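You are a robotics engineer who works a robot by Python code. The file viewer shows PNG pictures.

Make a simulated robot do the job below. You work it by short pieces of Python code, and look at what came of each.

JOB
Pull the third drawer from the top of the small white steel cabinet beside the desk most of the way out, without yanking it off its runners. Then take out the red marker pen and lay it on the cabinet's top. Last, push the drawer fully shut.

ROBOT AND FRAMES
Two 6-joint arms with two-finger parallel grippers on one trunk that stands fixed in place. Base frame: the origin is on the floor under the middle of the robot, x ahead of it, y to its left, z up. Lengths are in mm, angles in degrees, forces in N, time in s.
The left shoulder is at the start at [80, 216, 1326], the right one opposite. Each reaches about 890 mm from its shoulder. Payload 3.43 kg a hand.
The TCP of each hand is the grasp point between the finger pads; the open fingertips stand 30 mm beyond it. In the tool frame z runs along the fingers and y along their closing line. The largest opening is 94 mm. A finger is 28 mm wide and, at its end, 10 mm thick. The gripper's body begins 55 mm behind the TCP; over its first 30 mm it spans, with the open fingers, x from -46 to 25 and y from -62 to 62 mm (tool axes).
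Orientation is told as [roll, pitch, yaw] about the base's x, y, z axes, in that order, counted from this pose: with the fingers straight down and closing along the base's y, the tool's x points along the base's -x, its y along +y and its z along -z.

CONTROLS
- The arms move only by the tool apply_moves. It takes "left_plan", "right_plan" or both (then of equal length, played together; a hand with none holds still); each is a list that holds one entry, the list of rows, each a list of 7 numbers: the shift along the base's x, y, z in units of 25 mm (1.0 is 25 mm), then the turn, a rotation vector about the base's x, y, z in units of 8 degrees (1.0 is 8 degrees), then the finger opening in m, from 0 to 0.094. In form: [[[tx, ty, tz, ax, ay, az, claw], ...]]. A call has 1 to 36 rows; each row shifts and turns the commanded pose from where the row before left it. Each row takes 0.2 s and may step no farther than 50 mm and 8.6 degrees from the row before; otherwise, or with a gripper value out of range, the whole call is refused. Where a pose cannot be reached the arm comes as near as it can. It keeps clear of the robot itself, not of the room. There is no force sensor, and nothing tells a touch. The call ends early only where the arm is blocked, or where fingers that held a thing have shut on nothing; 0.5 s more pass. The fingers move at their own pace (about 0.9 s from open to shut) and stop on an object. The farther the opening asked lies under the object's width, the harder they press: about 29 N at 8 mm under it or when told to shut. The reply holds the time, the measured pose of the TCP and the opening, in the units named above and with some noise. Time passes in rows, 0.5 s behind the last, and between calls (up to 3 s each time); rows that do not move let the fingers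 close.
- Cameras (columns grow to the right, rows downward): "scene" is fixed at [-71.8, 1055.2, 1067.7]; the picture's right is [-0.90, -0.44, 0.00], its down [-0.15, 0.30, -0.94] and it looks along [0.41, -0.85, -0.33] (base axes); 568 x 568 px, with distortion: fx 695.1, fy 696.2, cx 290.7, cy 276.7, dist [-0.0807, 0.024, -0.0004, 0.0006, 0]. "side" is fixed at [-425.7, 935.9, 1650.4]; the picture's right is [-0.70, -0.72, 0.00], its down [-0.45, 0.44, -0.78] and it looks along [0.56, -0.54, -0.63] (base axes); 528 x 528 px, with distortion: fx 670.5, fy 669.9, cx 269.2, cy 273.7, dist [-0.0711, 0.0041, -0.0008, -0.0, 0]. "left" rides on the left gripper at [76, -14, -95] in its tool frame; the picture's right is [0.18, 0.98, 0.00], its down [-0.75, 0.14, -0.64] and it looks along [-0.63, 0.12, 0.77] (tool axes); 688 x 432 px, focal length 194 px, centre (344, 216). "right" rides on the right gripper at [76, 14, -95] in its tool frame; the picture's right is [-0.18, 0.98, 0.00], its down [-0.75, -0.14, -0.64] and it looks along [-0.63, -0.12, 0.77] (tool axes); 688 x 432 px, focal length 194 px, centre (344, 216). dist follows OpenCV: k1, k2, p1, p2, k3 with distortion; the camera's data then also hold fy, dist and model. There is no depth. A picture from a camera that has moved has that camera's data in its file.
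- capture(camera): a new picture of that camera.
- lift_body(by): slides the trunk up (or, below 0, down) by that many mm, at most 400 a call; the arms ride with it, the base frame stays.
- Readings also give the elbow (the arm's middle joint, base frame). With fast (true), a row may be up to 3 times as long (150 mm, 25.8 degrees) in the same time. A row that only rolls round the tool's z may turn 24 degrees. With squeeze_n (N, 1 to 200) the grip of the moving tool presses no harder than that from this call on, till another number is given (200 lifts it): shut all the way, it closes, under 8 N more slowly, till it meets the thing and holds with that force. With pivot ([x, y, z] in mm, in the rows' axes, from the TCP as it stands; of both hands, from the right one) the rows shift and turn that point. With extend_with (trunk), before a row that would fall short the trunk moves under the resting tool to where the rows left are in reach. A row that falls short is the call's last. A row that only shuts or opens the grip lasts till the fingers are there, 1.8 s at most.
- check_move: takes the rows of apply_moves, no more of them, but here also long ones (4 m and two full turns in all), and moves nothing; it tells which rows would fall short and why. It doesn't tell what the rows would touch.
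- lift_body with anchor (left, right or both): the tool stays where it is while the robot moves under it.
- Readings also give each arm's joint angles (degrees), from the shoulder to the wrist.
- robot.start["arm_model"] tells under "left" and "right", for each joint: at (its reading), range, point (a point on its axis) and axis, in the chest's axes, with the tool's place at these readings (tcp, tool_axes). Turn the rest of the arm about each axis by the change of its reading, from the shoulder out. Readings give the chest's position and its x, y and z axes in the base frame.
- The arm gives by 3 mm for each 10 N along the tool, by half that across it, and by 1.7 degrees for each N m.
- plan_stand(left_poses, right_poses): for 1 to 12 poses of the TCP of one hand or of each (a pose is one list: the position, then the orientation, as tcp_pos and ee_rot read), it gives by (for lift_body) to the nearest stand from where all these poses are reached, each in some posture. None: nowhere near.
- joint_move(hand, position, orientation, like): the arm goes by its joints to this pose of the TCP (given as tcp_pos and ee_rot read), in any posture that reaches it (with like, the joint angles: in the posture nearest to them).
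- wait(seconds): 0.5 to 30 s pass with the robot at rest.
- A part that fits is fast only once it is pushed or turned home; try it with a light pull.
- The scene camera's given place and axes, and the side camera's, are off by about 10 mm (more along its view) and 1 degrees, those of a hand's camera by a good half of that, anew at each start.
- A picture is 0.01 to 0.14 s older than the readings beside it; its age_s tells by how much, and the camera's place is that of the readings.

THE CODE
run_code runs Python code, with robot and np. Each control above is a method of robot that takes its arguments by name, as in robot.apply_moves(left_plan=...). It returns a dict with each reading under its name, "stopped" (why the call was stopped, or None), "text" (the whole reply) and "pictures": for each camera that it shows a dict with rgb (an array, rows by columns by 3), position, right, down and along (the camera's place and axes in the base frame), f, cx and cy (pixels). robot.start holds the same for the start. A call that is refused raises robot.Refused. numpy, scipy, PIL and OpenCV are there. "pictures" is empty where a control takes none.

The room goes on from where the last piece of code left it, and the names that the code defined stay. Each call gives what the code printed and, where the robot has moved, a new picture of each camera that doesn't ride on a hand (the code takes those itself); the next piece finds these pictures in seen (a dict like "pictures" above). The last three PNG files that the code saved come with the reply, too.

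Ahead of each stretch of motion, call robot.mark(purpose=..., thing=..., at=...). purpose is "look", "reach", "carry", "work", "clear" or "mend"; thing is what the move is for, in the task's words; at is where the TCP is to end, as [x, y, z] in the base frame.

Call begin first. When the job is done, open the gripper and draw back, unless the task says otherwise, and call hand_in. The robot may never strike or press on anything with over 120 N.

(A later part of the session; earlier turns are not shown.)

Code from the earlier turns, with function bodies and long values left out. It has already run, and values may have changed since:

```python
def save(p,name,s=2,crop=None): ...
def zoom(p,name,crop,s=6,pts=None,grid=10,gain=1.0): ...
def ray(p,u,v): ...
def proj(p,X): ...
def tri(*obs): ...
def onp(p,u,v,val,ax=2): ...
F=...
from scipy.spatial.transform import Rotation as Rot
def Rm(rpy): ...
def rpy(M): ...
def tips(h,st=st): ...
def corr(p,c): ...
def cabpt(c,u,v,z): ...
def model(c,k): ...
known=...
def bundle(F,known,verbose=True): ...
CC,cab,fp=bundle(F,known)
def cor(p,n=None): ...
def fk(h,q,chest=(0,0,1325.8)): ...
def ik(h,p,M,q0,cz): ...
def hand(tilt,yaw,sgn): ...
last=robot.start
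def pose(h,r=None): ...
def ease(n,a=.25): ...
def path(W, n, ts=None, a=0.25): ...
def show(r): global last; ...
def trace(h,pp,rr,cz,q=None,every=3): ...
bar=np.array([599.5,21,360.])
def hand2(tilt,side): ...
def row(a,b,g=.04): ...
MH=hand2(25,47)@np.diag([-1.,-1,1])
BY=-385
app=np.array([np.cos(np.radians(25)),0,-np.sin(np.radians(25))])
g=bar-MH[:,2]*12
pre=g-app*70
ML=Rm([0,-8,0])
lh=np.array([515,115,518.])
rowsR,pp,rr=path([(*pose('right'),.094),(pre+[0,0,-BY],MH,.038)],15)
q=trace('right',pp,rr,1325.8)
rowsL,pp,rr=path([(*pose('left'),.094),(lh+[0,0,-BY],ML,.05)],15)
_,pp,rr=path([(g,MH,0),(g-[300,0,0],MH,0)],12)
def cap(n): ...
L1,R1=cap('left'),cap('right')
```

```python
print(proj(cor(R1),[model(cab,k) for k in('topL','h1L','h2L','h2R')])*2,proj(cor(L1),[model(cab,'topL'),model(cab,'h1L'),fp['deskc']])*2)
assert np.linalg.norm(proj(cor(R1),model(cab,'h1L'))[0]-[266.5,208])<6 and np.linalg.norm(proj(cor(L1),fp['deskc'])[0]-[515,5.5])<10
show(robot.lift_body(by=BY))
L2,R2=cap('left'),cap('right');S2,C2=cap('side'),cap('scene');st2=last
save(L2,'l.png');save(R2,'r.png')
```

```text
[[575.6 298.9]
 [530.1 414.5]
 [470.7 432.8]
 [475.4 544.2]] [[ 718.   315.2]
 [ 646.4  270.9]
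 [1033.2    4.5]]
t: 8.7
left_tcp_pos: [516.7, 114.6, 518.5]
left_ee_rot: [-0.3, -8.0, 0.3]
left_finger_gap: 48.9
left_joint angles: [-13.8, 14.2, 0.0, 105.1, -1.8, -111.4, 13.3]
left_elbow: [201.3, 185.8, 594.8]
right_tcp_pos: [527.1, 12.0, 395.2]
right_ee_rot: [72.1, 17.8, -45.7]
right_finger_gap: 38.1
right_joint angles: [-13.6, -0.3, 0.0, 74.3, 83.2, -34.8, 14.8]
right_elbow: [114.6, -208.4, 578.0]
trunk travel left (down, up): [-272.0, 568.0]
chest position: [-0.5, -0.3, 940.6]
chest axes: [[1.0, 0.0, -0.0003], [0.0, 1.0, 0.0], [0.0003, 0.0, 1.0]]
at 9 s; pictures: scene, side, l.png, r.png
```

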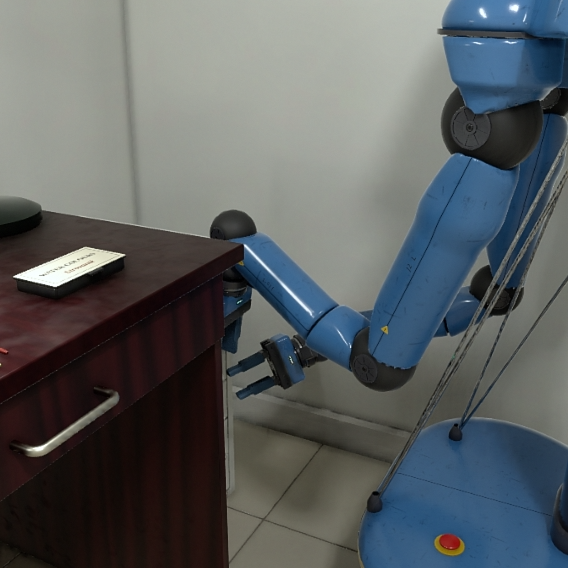

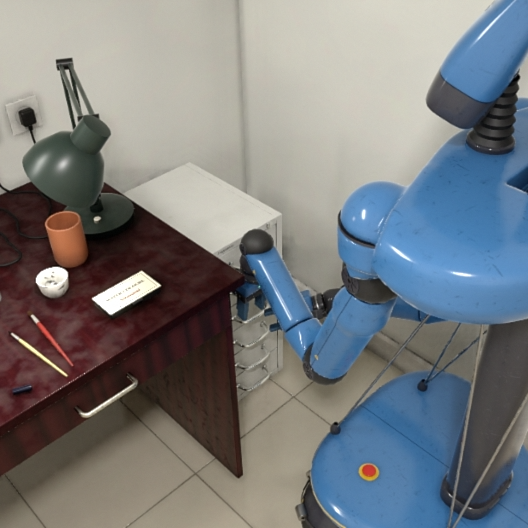

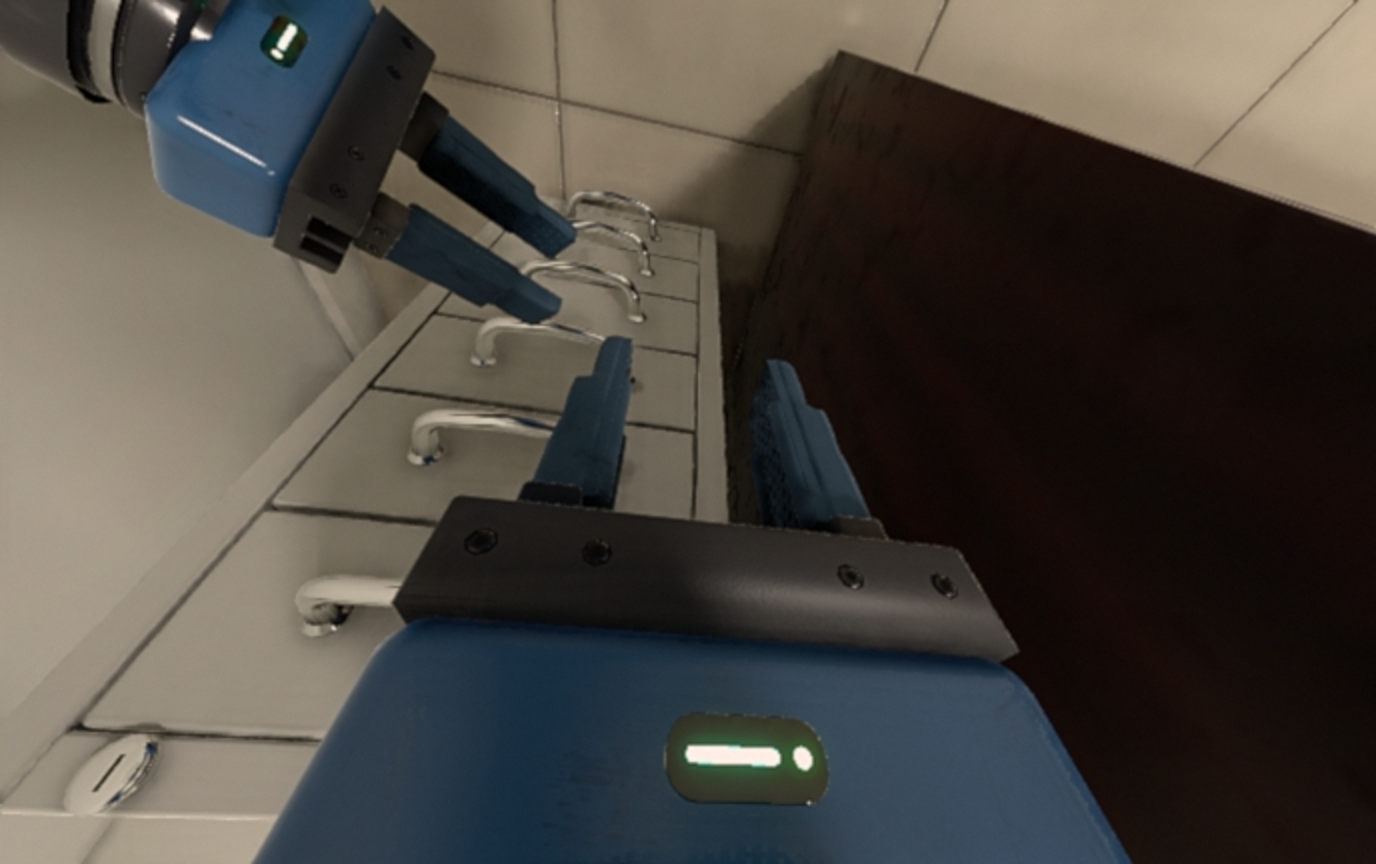

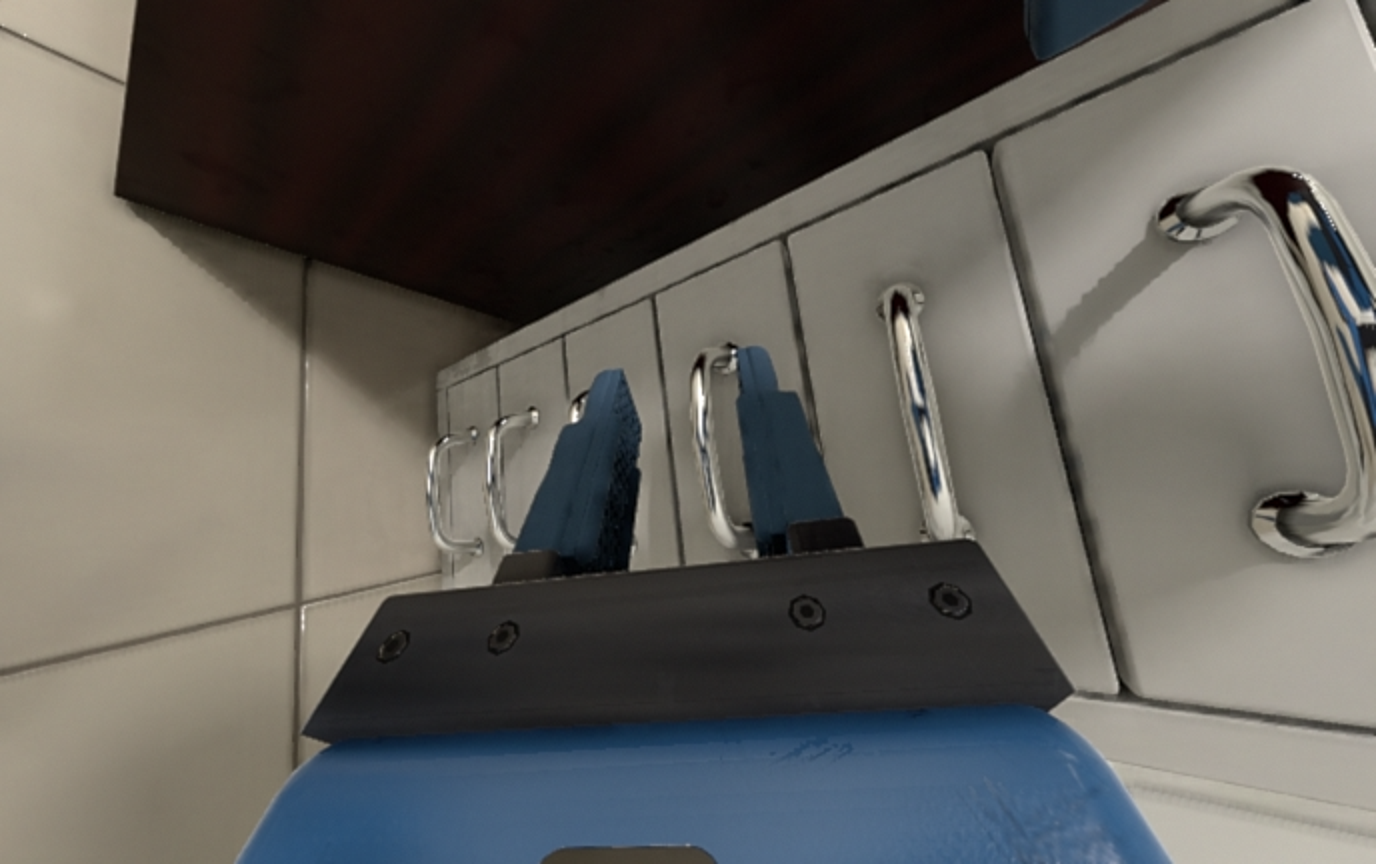

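```python
def add(p,d):
    for k,(X,Y) in d.items():F.setdefault(k,[]).append((p,X/2-.5,Y/2-.5))
add(R2,dict(h1L=(1194,215),h1R=(1300,523),h2L=(902,304),h3L=(728,357),h5L=(533,416),h6L=(473,435),h6R=(478,547),botL=(438,371),tile=(300,604),dleg=(115,194),g12l=(988,150),g23l=(783,236),g34l=(652,296),g12r=(1122,695)))
add(R1,dict(topL=(579,300),h1L=(533,416),h2L=(473,435),h2R=(478,547),h3R=(429,548),botL=(320,431),botR=(320,607),tile=(211,587),dleg=(96,348),g12l=(497,365),g23l=(446,389)))
add(L1,dict(topL=(719,316),h1L=(647,272),h2L=(656,238),botL=(712,160),botR=(578,131),tile=(611,66),deskc=(1030,11),dleg=(789,33),box1=(1172,280),box2=(1071,371),g12l=(698,263)))
add(L2,dict(h1R=(324,622),h2R=(426,456),h3R=(483,360),h4L=(636,317),h5L=(647,272),h6L=(656,238),botL=(715,230),tile=(559,99),dleg=(840,50),g23l=(694,432),g34l=(697,355),g12r=(270,508)))
CC,cab,fp=bundle(F,known)
z=[cab['z1']-i*cab['pit'] for i in range(6)];print(z)
def o2(p,X,Y,val,ax=2):return onp(cor(p),X/2-.5,Y/2-.5,val,ax)
print('bow3 L2',[o2(L2,X,Y,z[2]) for X,Y in[(500,324),(545,327),(575,332),(598,339)]])
print('bow2 L2',[o2(L2,X,Y,z[1]) for X,Y in[(440,417),(500,420),(550,425)]])
print('bow3 R2',[o2(R2,X,Y,z[2]) for X,Y in[(699,385),(701,420),(705,455),(713,495),(720,520)]])
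print('bow1 R2',[o2(R2,X,Y,z[0]) for X,Y in[(1300,215),(1355,320)]])
bow=lambda zz,ap:[[cab['x']-ap+8*(v/45)**2,cab['y']+v,zz] for v in range(-45,46,15)]
pts=np.vstack([bow(zz,42) for zz in z[:4]])
zoom(R2,'r.png',(230,60,688,320),3,proj(cor(R2),np.vstack([pts,tips('right',st2)])),grid=20)
zoom(L2,'l.png',(130,60,460,330),4,proj(cor(L2),np.vstack([pts,tips('right',st2),tips('left',st2)])),grid=20)
```

```text
rms 0.6520767681929703 3.6690952431579915
left [-2.5 -1.3 -4.5 -0.1 -0.5  0.6]
right [-1.7 -5.3  2.9  0.3  0.1 -0.3]
side [-3.6  0.9 -1.5 -0.5 -0.6  0.6]
scene [ 8.6  9.9 22.3 -1.3 -0.3 -0.5]
{'x': (np.float64(640.2), np.float64(1.8)), 'y': (np.float64(20.7), np.float64(0.8)), 'yaw': (np.float64(0.1), np.float64(0.2)), 'W': (np.float64(277.9), np.float64(1.3)), 'H': (np.float64(619.4), np.float64(1.6)), 'z1': (np.float64(552.6), np.float64(1.4)), 'pit': (np.float64(95.8), np.float64(0.3)), 'hs': (np.float64(55.1), np.float64(0.3)), 'zb': (np.float64(5.5), np.float64(2.8))}
{'lock': array([640., -69., 609.]), 'tile': array([532., -59.,   0.]), 'deskc': array([402., 231., 748.]), 'box1': array([482., 387., 766.]), 'box2': array([549., 387., 767.]), 'rod1': array([222., 111., 291.]), 'rod2': array([ 154., -167.,  282.]), 'dleg': array([431., 251.,   2.]), 'g12l': array([641., 135., 502.]), 'g23l': array([638., 136., 406.]), 'g34l': array([639., 136., 309.]), 'g12r': array([641., -95., 501.])}
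[np.float64(552.5928504382781), np.float64(456.7642432837878), np.float64(360.9356361292974), np.float64(265.107028974807), np.float64(169.27842182031668), np.float64(73.44981466582635)]
bow3 L2 [array([601.8, -15.8, 360.9]), array([598.1,  16.4, 360.9]), array([598.2,  37.8, 360.9]), array([601.1,  54.5, 360.9])]
bow2 L2 [array([600.1, -14.9, 456.8]), array([595.7,  18. , 456.8]), array([594.2,  45.4, 456.8])]
bow3 R2 [array([599. ,  51.6, 360.9]), array([596.6,  32.7, 360.9]), array([596.3,  14.7, 360.9]), array([599.4,  -5.6, 360.9]), array([603.5, -18.6, 360.9])]
bow1 R2 [array([602.3,  54. , 552.6]), array([598.1,  22.2, 552.6])]
at 9 s; pictures: r.png, l.png
```

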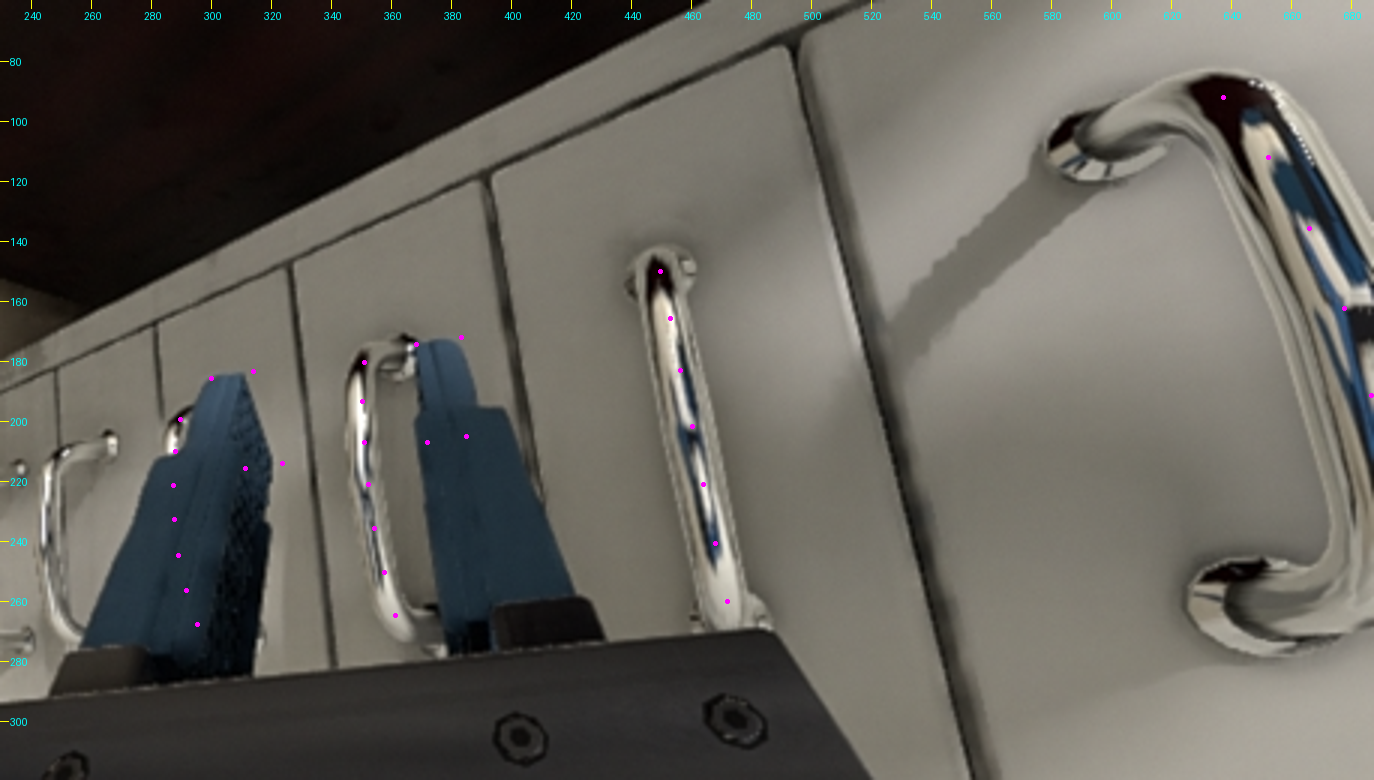

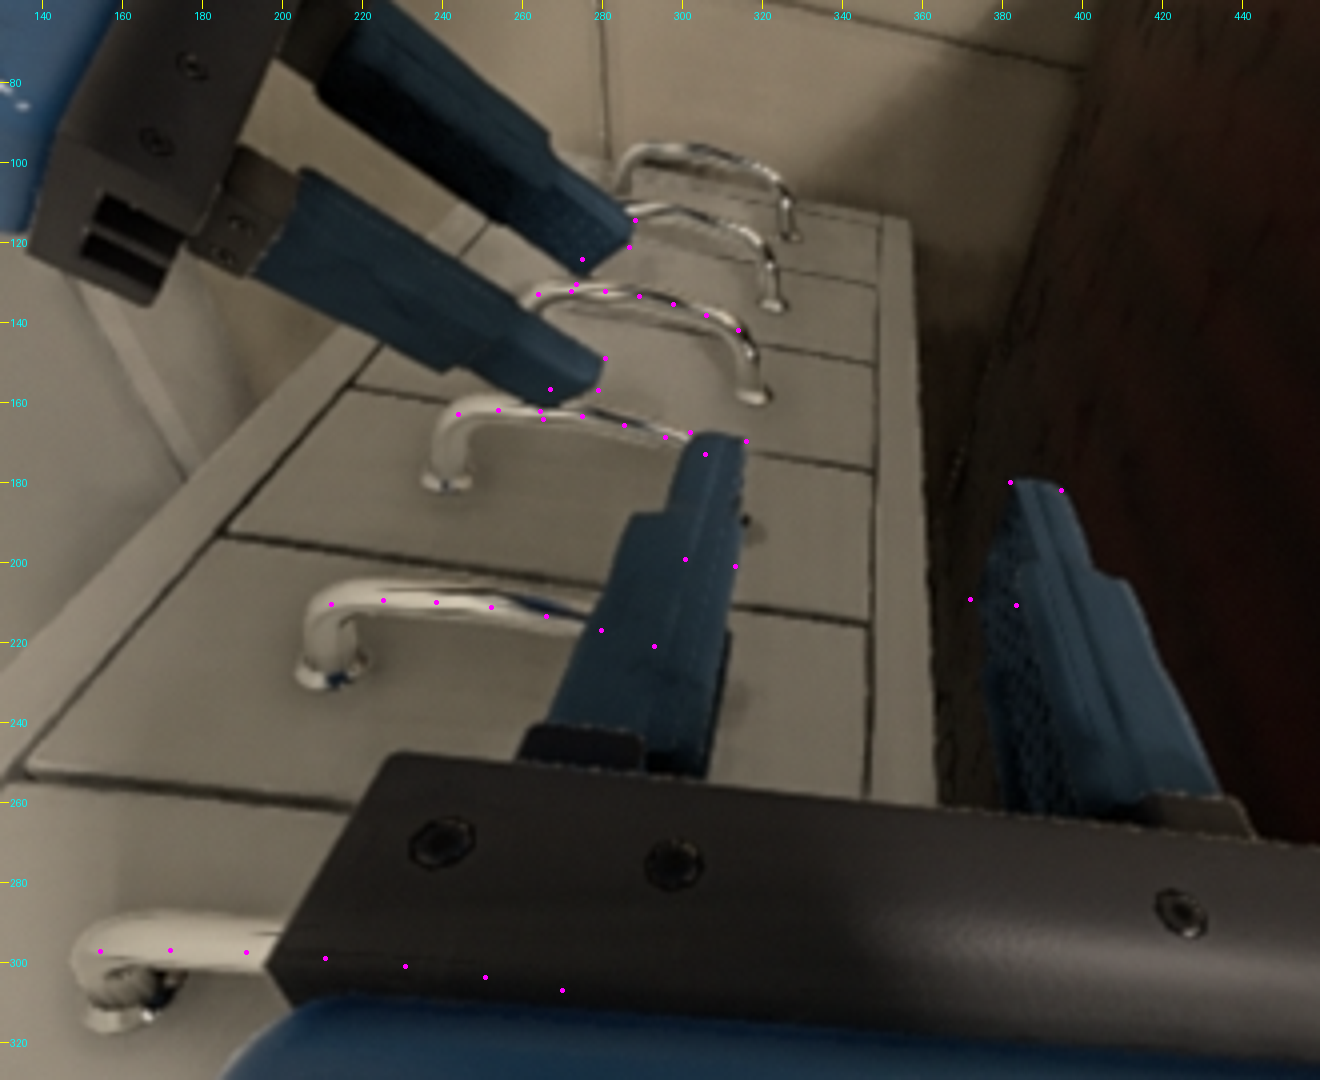

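```python
bar=np.array([598.2,20.7,360.5]);g=bar-MH[:,2]*10
rows,_,_=path([(*pose('right'),.038),(g,MH,.038)],6)
rows+=[[0,0,0,0,0,0,.038],[0,0,0,0,0,0,0]]
robot.mark(purpose='reach',thing='handle of the third drawer',at=[float(v) for v in g])
print(g);show(robot.apply_moves(right_plan=[rows]))
L3,R3=cap('left'),cap('right');st3=last
save(L3,'l.png');save(R3,'r.png')
```

```text
max step 15.49504656889148 0.08028914656604051
[592.   13.4 363.4]
t: 11.1
left_tcp_pos: [516.5, 114.6, 518.3]
left_ee_rot: [-0.3, -8.0, 0.3]
left_finger_gap: 48.9
left_joint angles: [-13.8, 14.1, 0.0, 105.0, -1.8, -111.3, 13.3]
left_elbow: [201.3, 185.8, 594.8]
right_tcp_pos: [591.1, 11.5, 364.3]
right_ee_rot: [72.6, 18.2, -45.8]
right_finger_gap: 14.5
right_joint angles: [-11.4, 14.3, 0.0, 48.9, 98.2, -36.9, -3.8]
right_elbow: [198.3, -192.2, 600.4]
right joints allow a turn about the tool's z of: [170.0, -160.0]
trunk travel left (down, up): [-272.0, 568.0]
chest position: [-0.9, -0.3, 940.9]
chest axes: [[1.0, 0.0, 0.0003], [0.0, 1.0, 0.0], [-0.0003, 0.0, 1.0]]
at 11 s; pictures: scene, side, l.png, r.png
```

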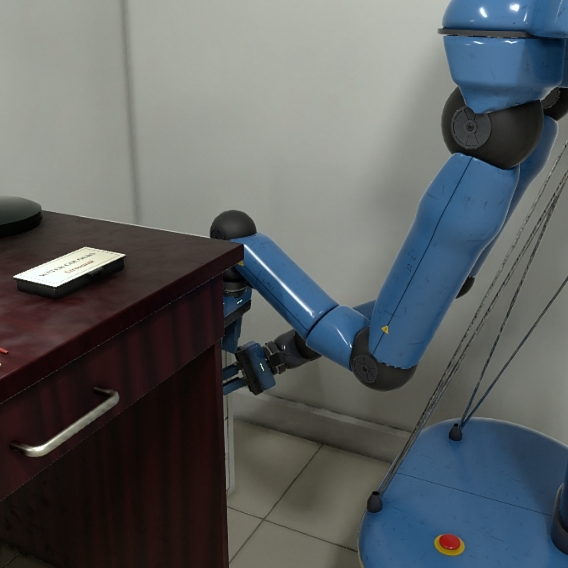

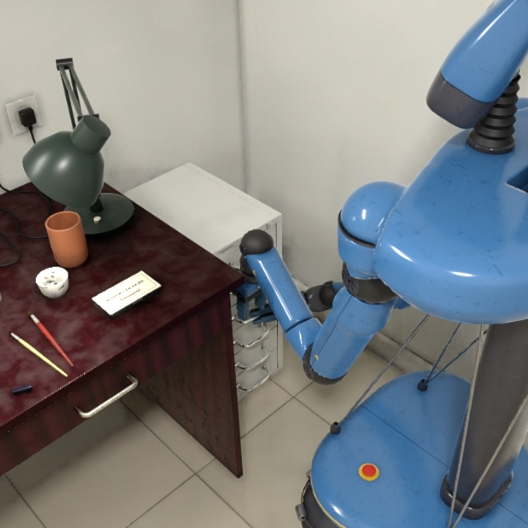

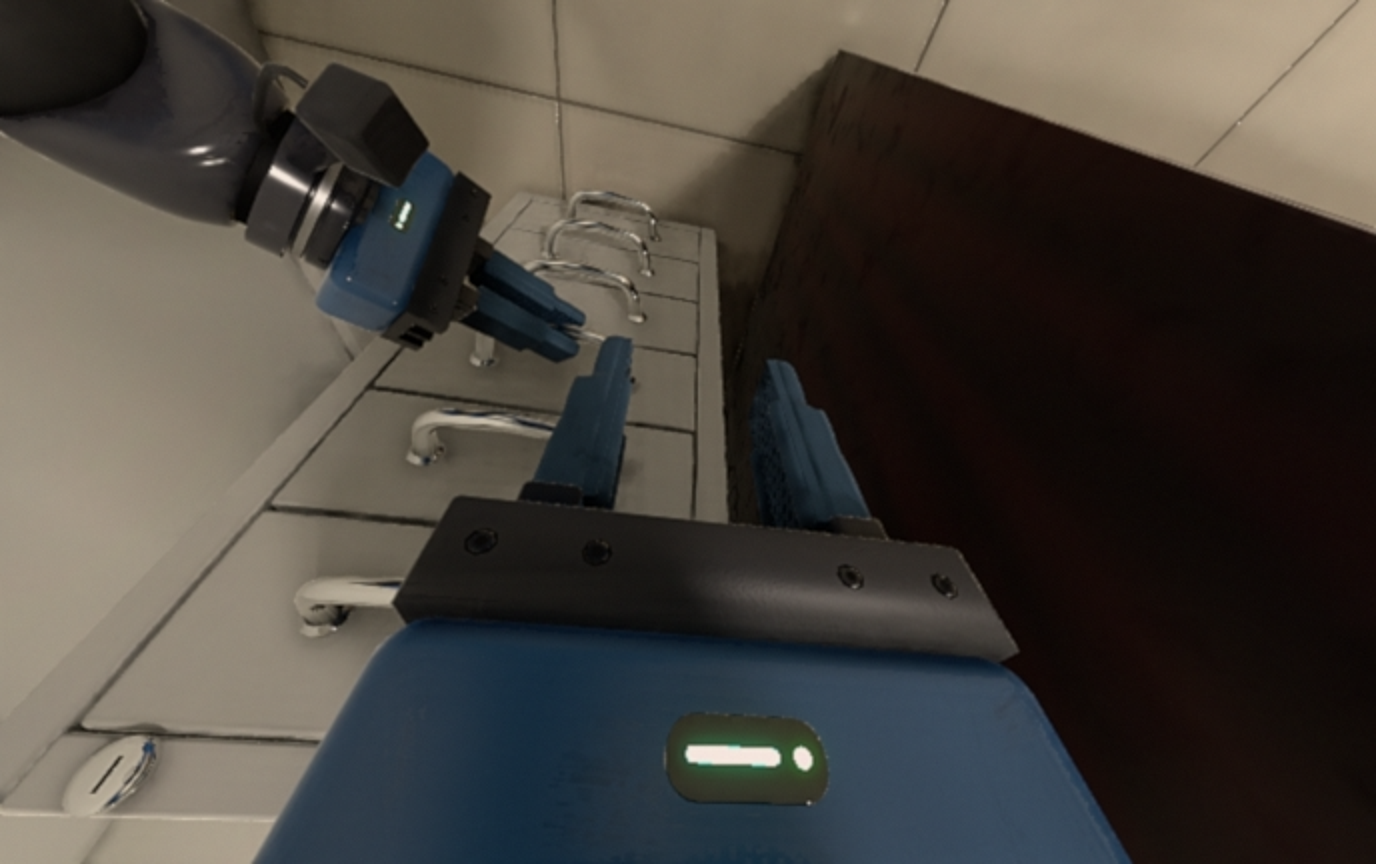

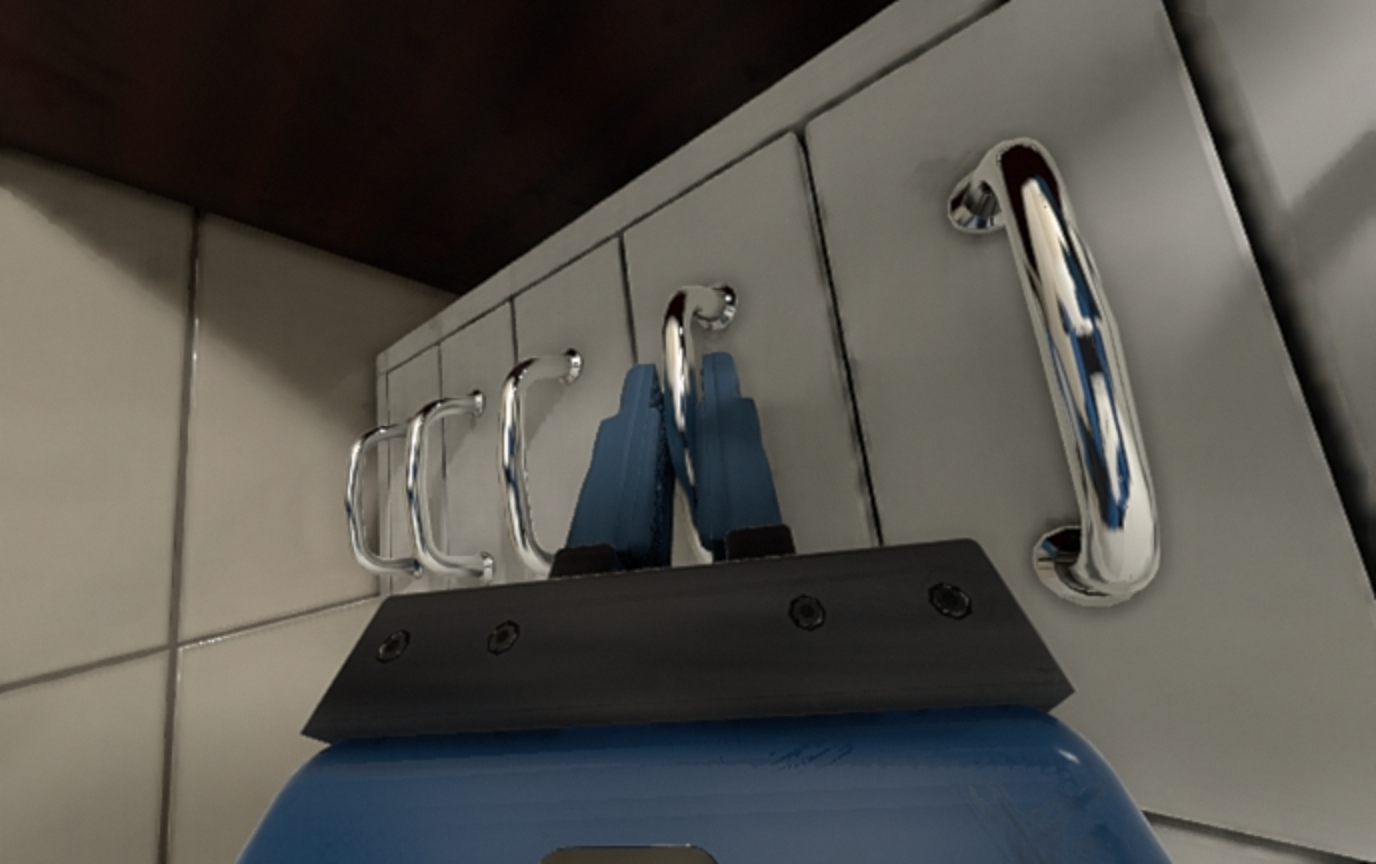

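```python
p0,M0=pose('right');gshut=p0.copy()
rows,_,_=path([(p0,M0,0),(p0+[-230,-.4,0],M0,0)],22,a=.3)
print(robot.check_move(right_plan=[rows+[[-.4,0,0,0,0,0,0]]*9])['text'])
robot.mark(purpose='work',thing='third drawer',at=[float(v) for v in p0+[-230,0,0]])
show(robot.apply_moves(right_plan=[rows]))
L4,R4=cap('left'),cap('right');st4=last
save(L4,'l.png');save(R4,'r.png')
```

```text
max step 14.911613906192981 0.0
right hand would fall short: row 31 (row 31: joint 4 at its end (1 is at the shoulder); short by 9.0 mm and 0.0 degrees; another posture of the arm reaches the last pose; with extend_with the robot looks for a place from which the rows are in reach)
t: 15.8
left_tcp_pos: [516.3, 114.4, 518.6]
left_ee_rot: [-0.3, -8.0, 0.3]
left_finger_gap: 48.9
left_joint angles: [-13.8, 14.1, 0.0, 105.1, -1.8, -111.3, 13.3]
left_elbow: [201.3, 185.8, 594.8]
right_tcp_pos: [364.2, 13.0, 365.0]
right_ee_rot: [72.6, 17.9, -46.3]
right_finger_gap: 14.4
right_joint angles: [-26.8, -21.4, 0.0, 86.5, 107.1, -22.6, -6.5]
right_elbow: [-5.7, -259.1, 589.5]
right joints allow a turn about the tool's z of: [180.0, -160.0]
trunk travel left (down, up): [-272.0, 568.0]
chest position: [-0.1, -0.3, 940.6]
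chest axes: [[1.0, -0.0001, 0.0005], [0.0001, 1.0, 0.0004], [-0.0005, -0.0004, 1.0]]
at 16 s; pictures: scene, side, l.png, r.png
```

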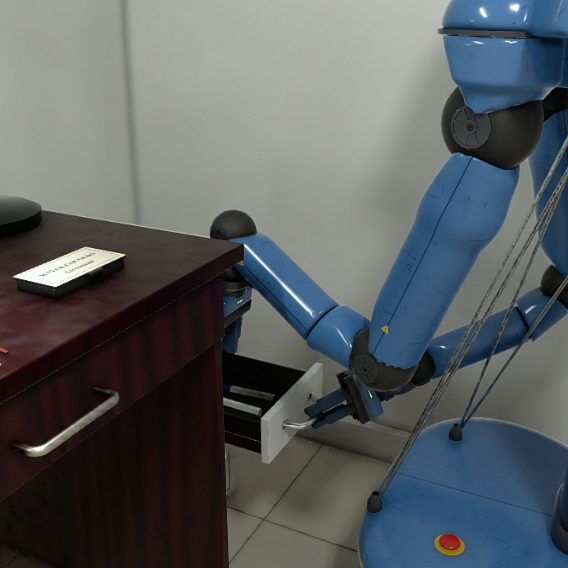

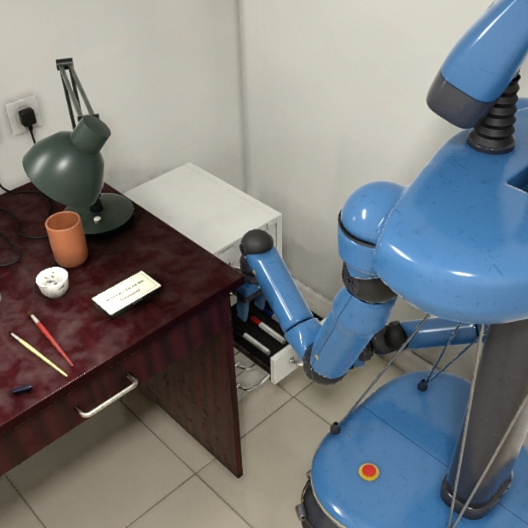

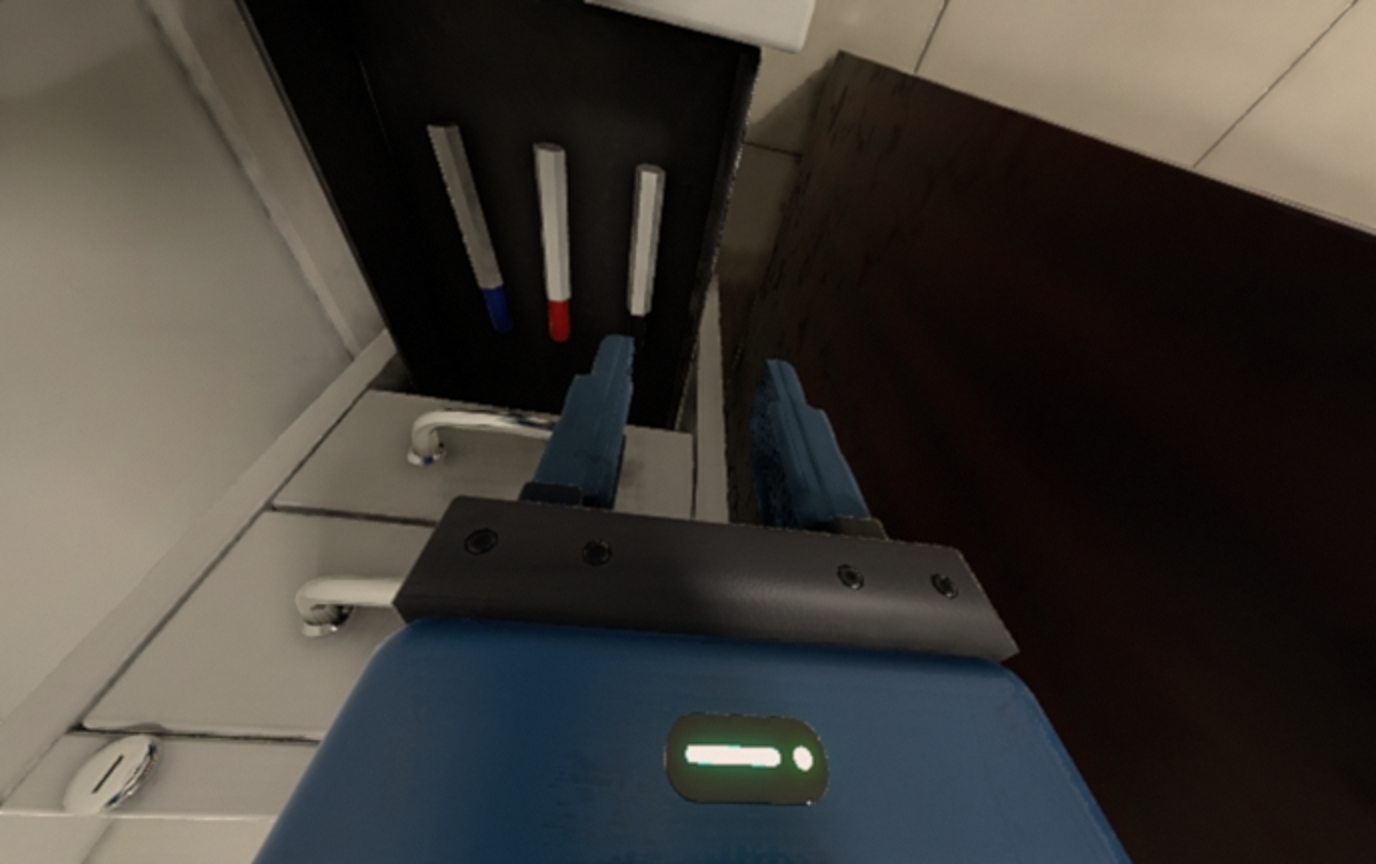

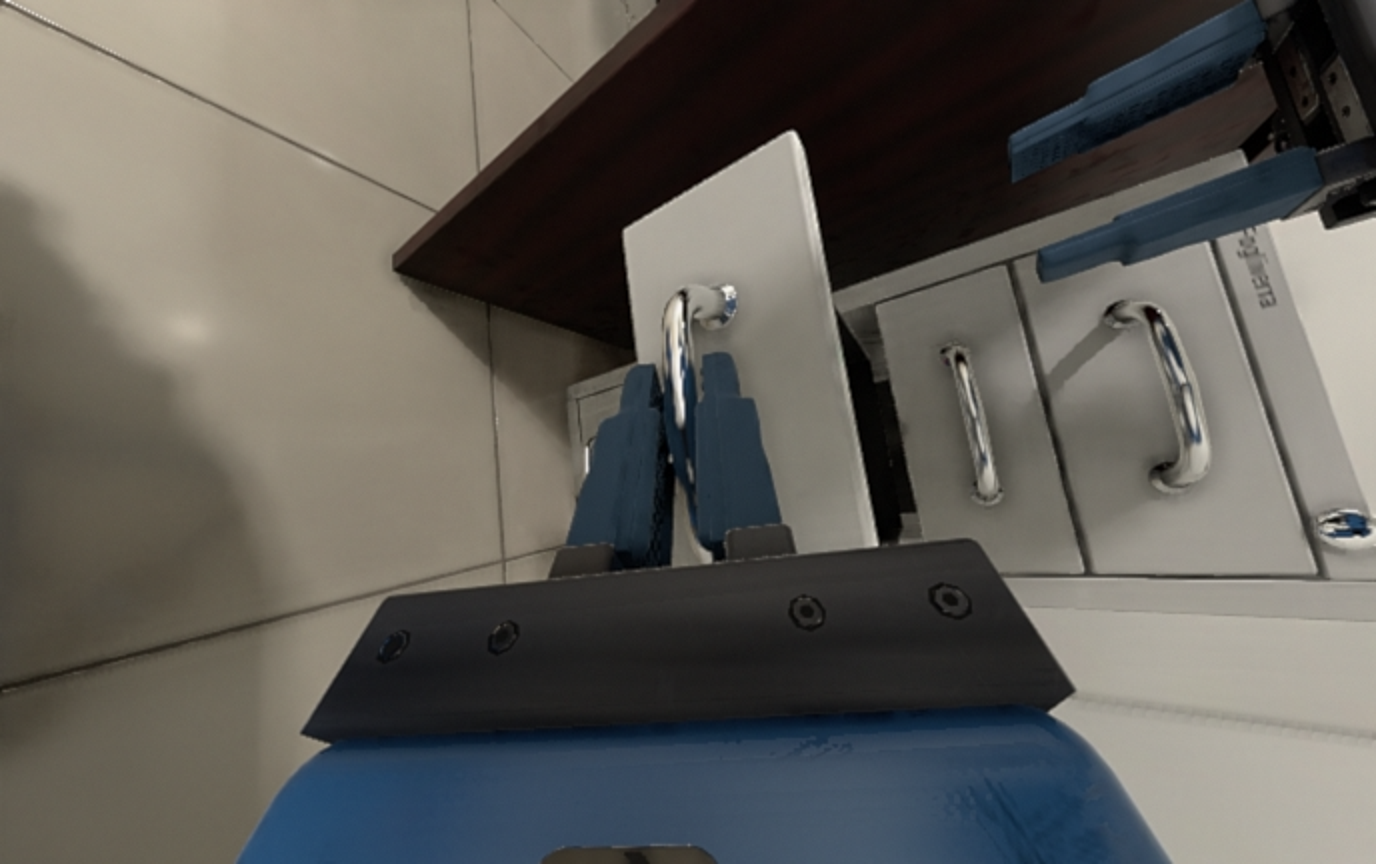

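```python
S4,C4=cap('side'),cap('scene')
def avg(n,k=5):
    ps=[cap(n) for _ in range(k)];p=dict(ps[0]);p['rgb']=np.mean([q['rgb'] for q in ps],0)
    for key in('position','right','down','along'):p[key]=np.mean([q[key] for q in ps],0)
    return p
def gam(p,g=.5):
    q=dict(p);q['rgb']=255*(np.asarray(p['rgb'])/255.)**g;return q
L4=avg('left');C4=avg('scene');S4=avg('side')
zoom(gam(L4),'l.png',(110,0,420,240),4,grid=20)
zoom(gam(C4),'c.png',(210,330,400,480),6)
zoom(gam(S4,.7),'s.png',(220,290,320,400),8)
```

```text
at 16 s; pictures: l.png, c.png, s.png
```

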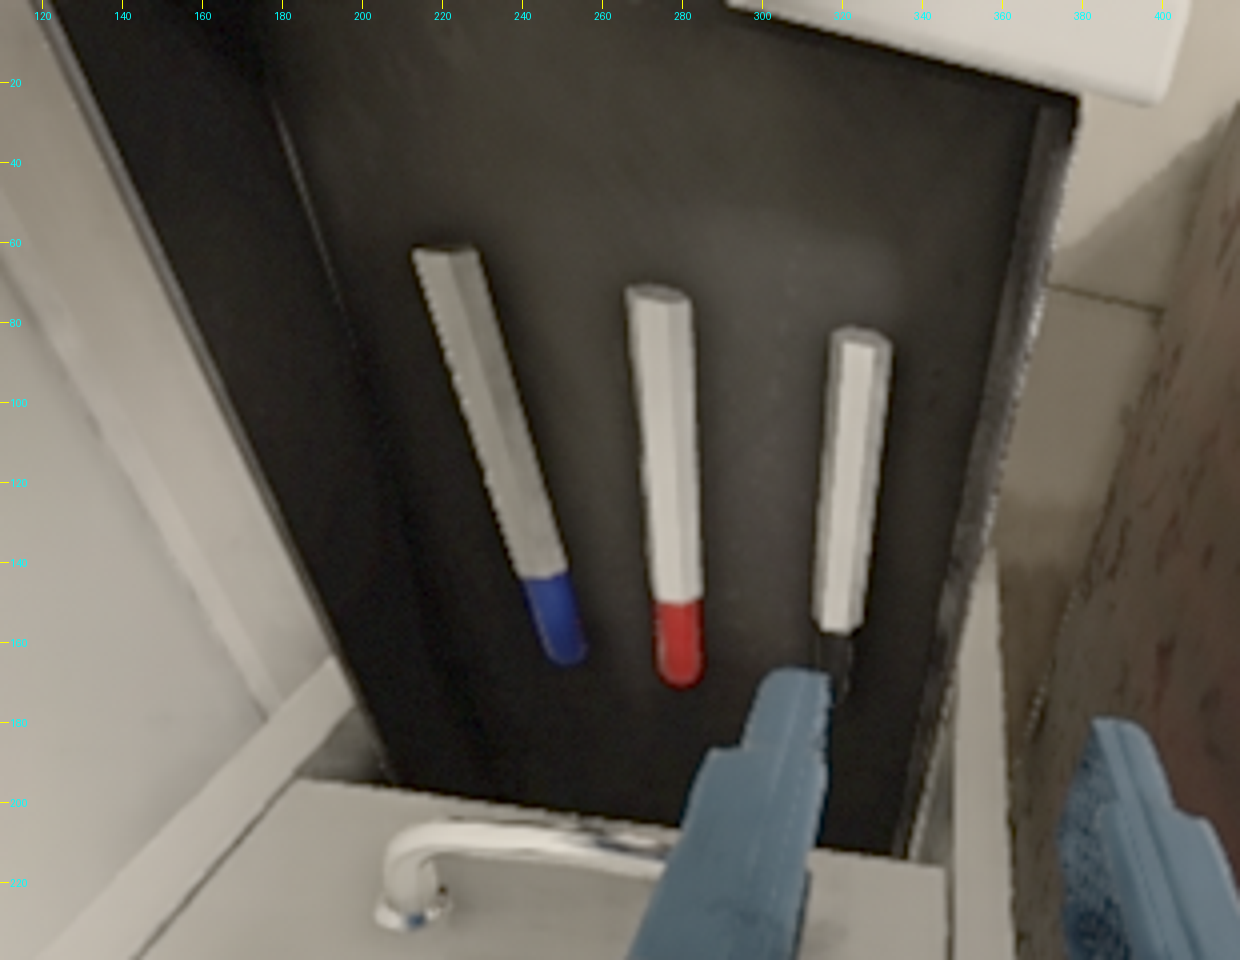

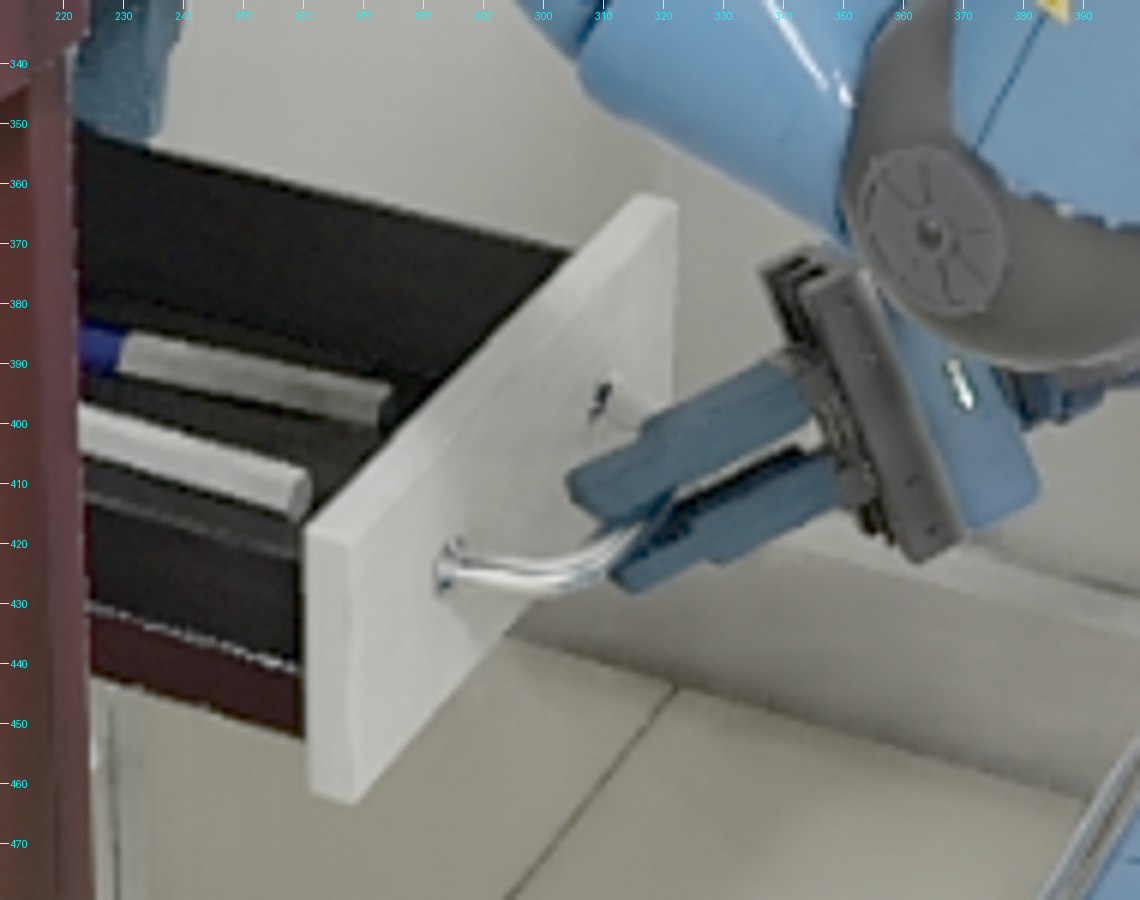

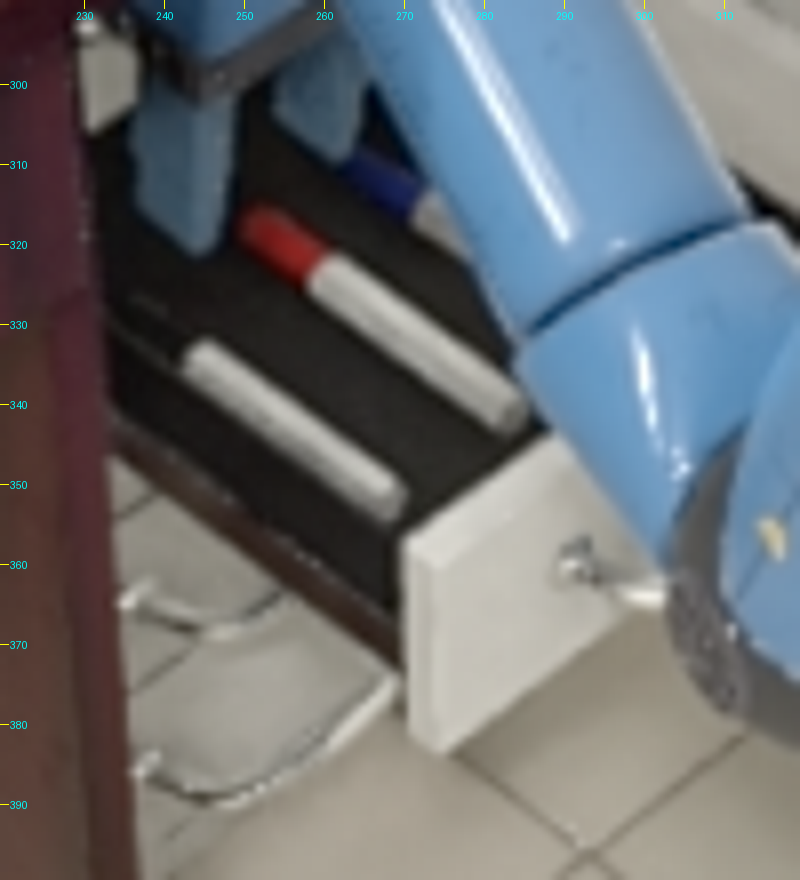

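```python
l,s,c=cor(L4),cor(S4),cor(C4)
print('red tail',tri((l,274,73),(s,283.5,341.3),(c,259.5,412)))
print('red joint',tri((l,279,148.5),(s,259,323.5)))
print('red tip',tri((l,279.5,168),(s,251,317.5)))
print('blue tail',tri((l,221,62),(c,273.5,397)),'joint',tri((l,246,142),(c,229.5,388)))
print('black tail',tri((l,324.5,84),(s,268.5,352)),'joint',tri((l,319,155.5),(s,244,334.5)))
print('floor seen to',onp(l,250,201,320),'front corner',tri((l,398,25),(s,270,357),(c,260.5,417.5)))
print('cab back',onp(s,188,162.5,cab['H']))
p0,M0=pose('right')
rows,_,_=path([(p0,M0,0),(p0+[-45,0,0],M0,0)],8,a=.3)
robot.mark(purpose='work',thing='third drawer',at=[float(v) for v in p0+[-45,0,0]])
show(robot.apply_moves(right_plan=[rows]))
L5,R5=avg('left'),cap('right');st5=last
save(gam(L5,.7),'l.png');save(R5,'r.png')
```

```text
red tail (array([494.1,  20.7, 332.5]), [0.6, 0.5, 0.9])
red joint (array([590.4,  20.3, 334. ]), [1.2, 1.2])
red tip (array([627.9,  17.4, 330.6]), [0.5, 0.5])
blue tail (array([493.3, -35.4, 336.5]), [0.7, 0.7]) joint (array([589.4, -27.2, 334.9]), [2.0, 2.0])
black tail (array([492.7,  79.6, 335.2]), [0.5, 0.5]) joint (array([588.5,  81. , 335.1]), [0.1, 0.1])
floor seen to [729.2 -51.6 320. ] front corner (array([429.3, 134.1, 402.9]), [0.5, 0.9, 0.9])
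cab back [1034.9 -111.3  619.4]
max step 7.941176470588232 0.0
t: 17.8
left_tcp_pos: [516.5, 114.2, 518.4]
left_ee_rot: [-0.3, -8.0, 0.3]
left_finger_gap: 48.9
left_joint angles: [-13.8, 14.1, 0.0, 105.1, -1.8, -111.4, 13.3]
left_elbow: [201.3, 185.8, 594.8]
right_tcp_pos: [316.9, 12.0, 363.7]
right_ee_rot: [72.6, 18.0, -46.0]
right_finger_gap: 14.4
right_joint angles: [-35.5, -26.8, 0.0, 89.7, 126.7, -16.7, -23.1]
right_elbow: [-28.1, -290.3, 601.7]
right joints allow a turn about the tool's z of: [200.0, -150.0]
trunk travel left (down, up): [-272.0, 568.0]
chest position: [0.2, -0.4, 940.5]
chest axes: [[1.0, -0.0002, 0.0001], [0.0002, 1.0, 0.0003], [-0.0001, -0.0003, 1.0]]
at 18 s; pictures: scene, side, l.png, r.png
```

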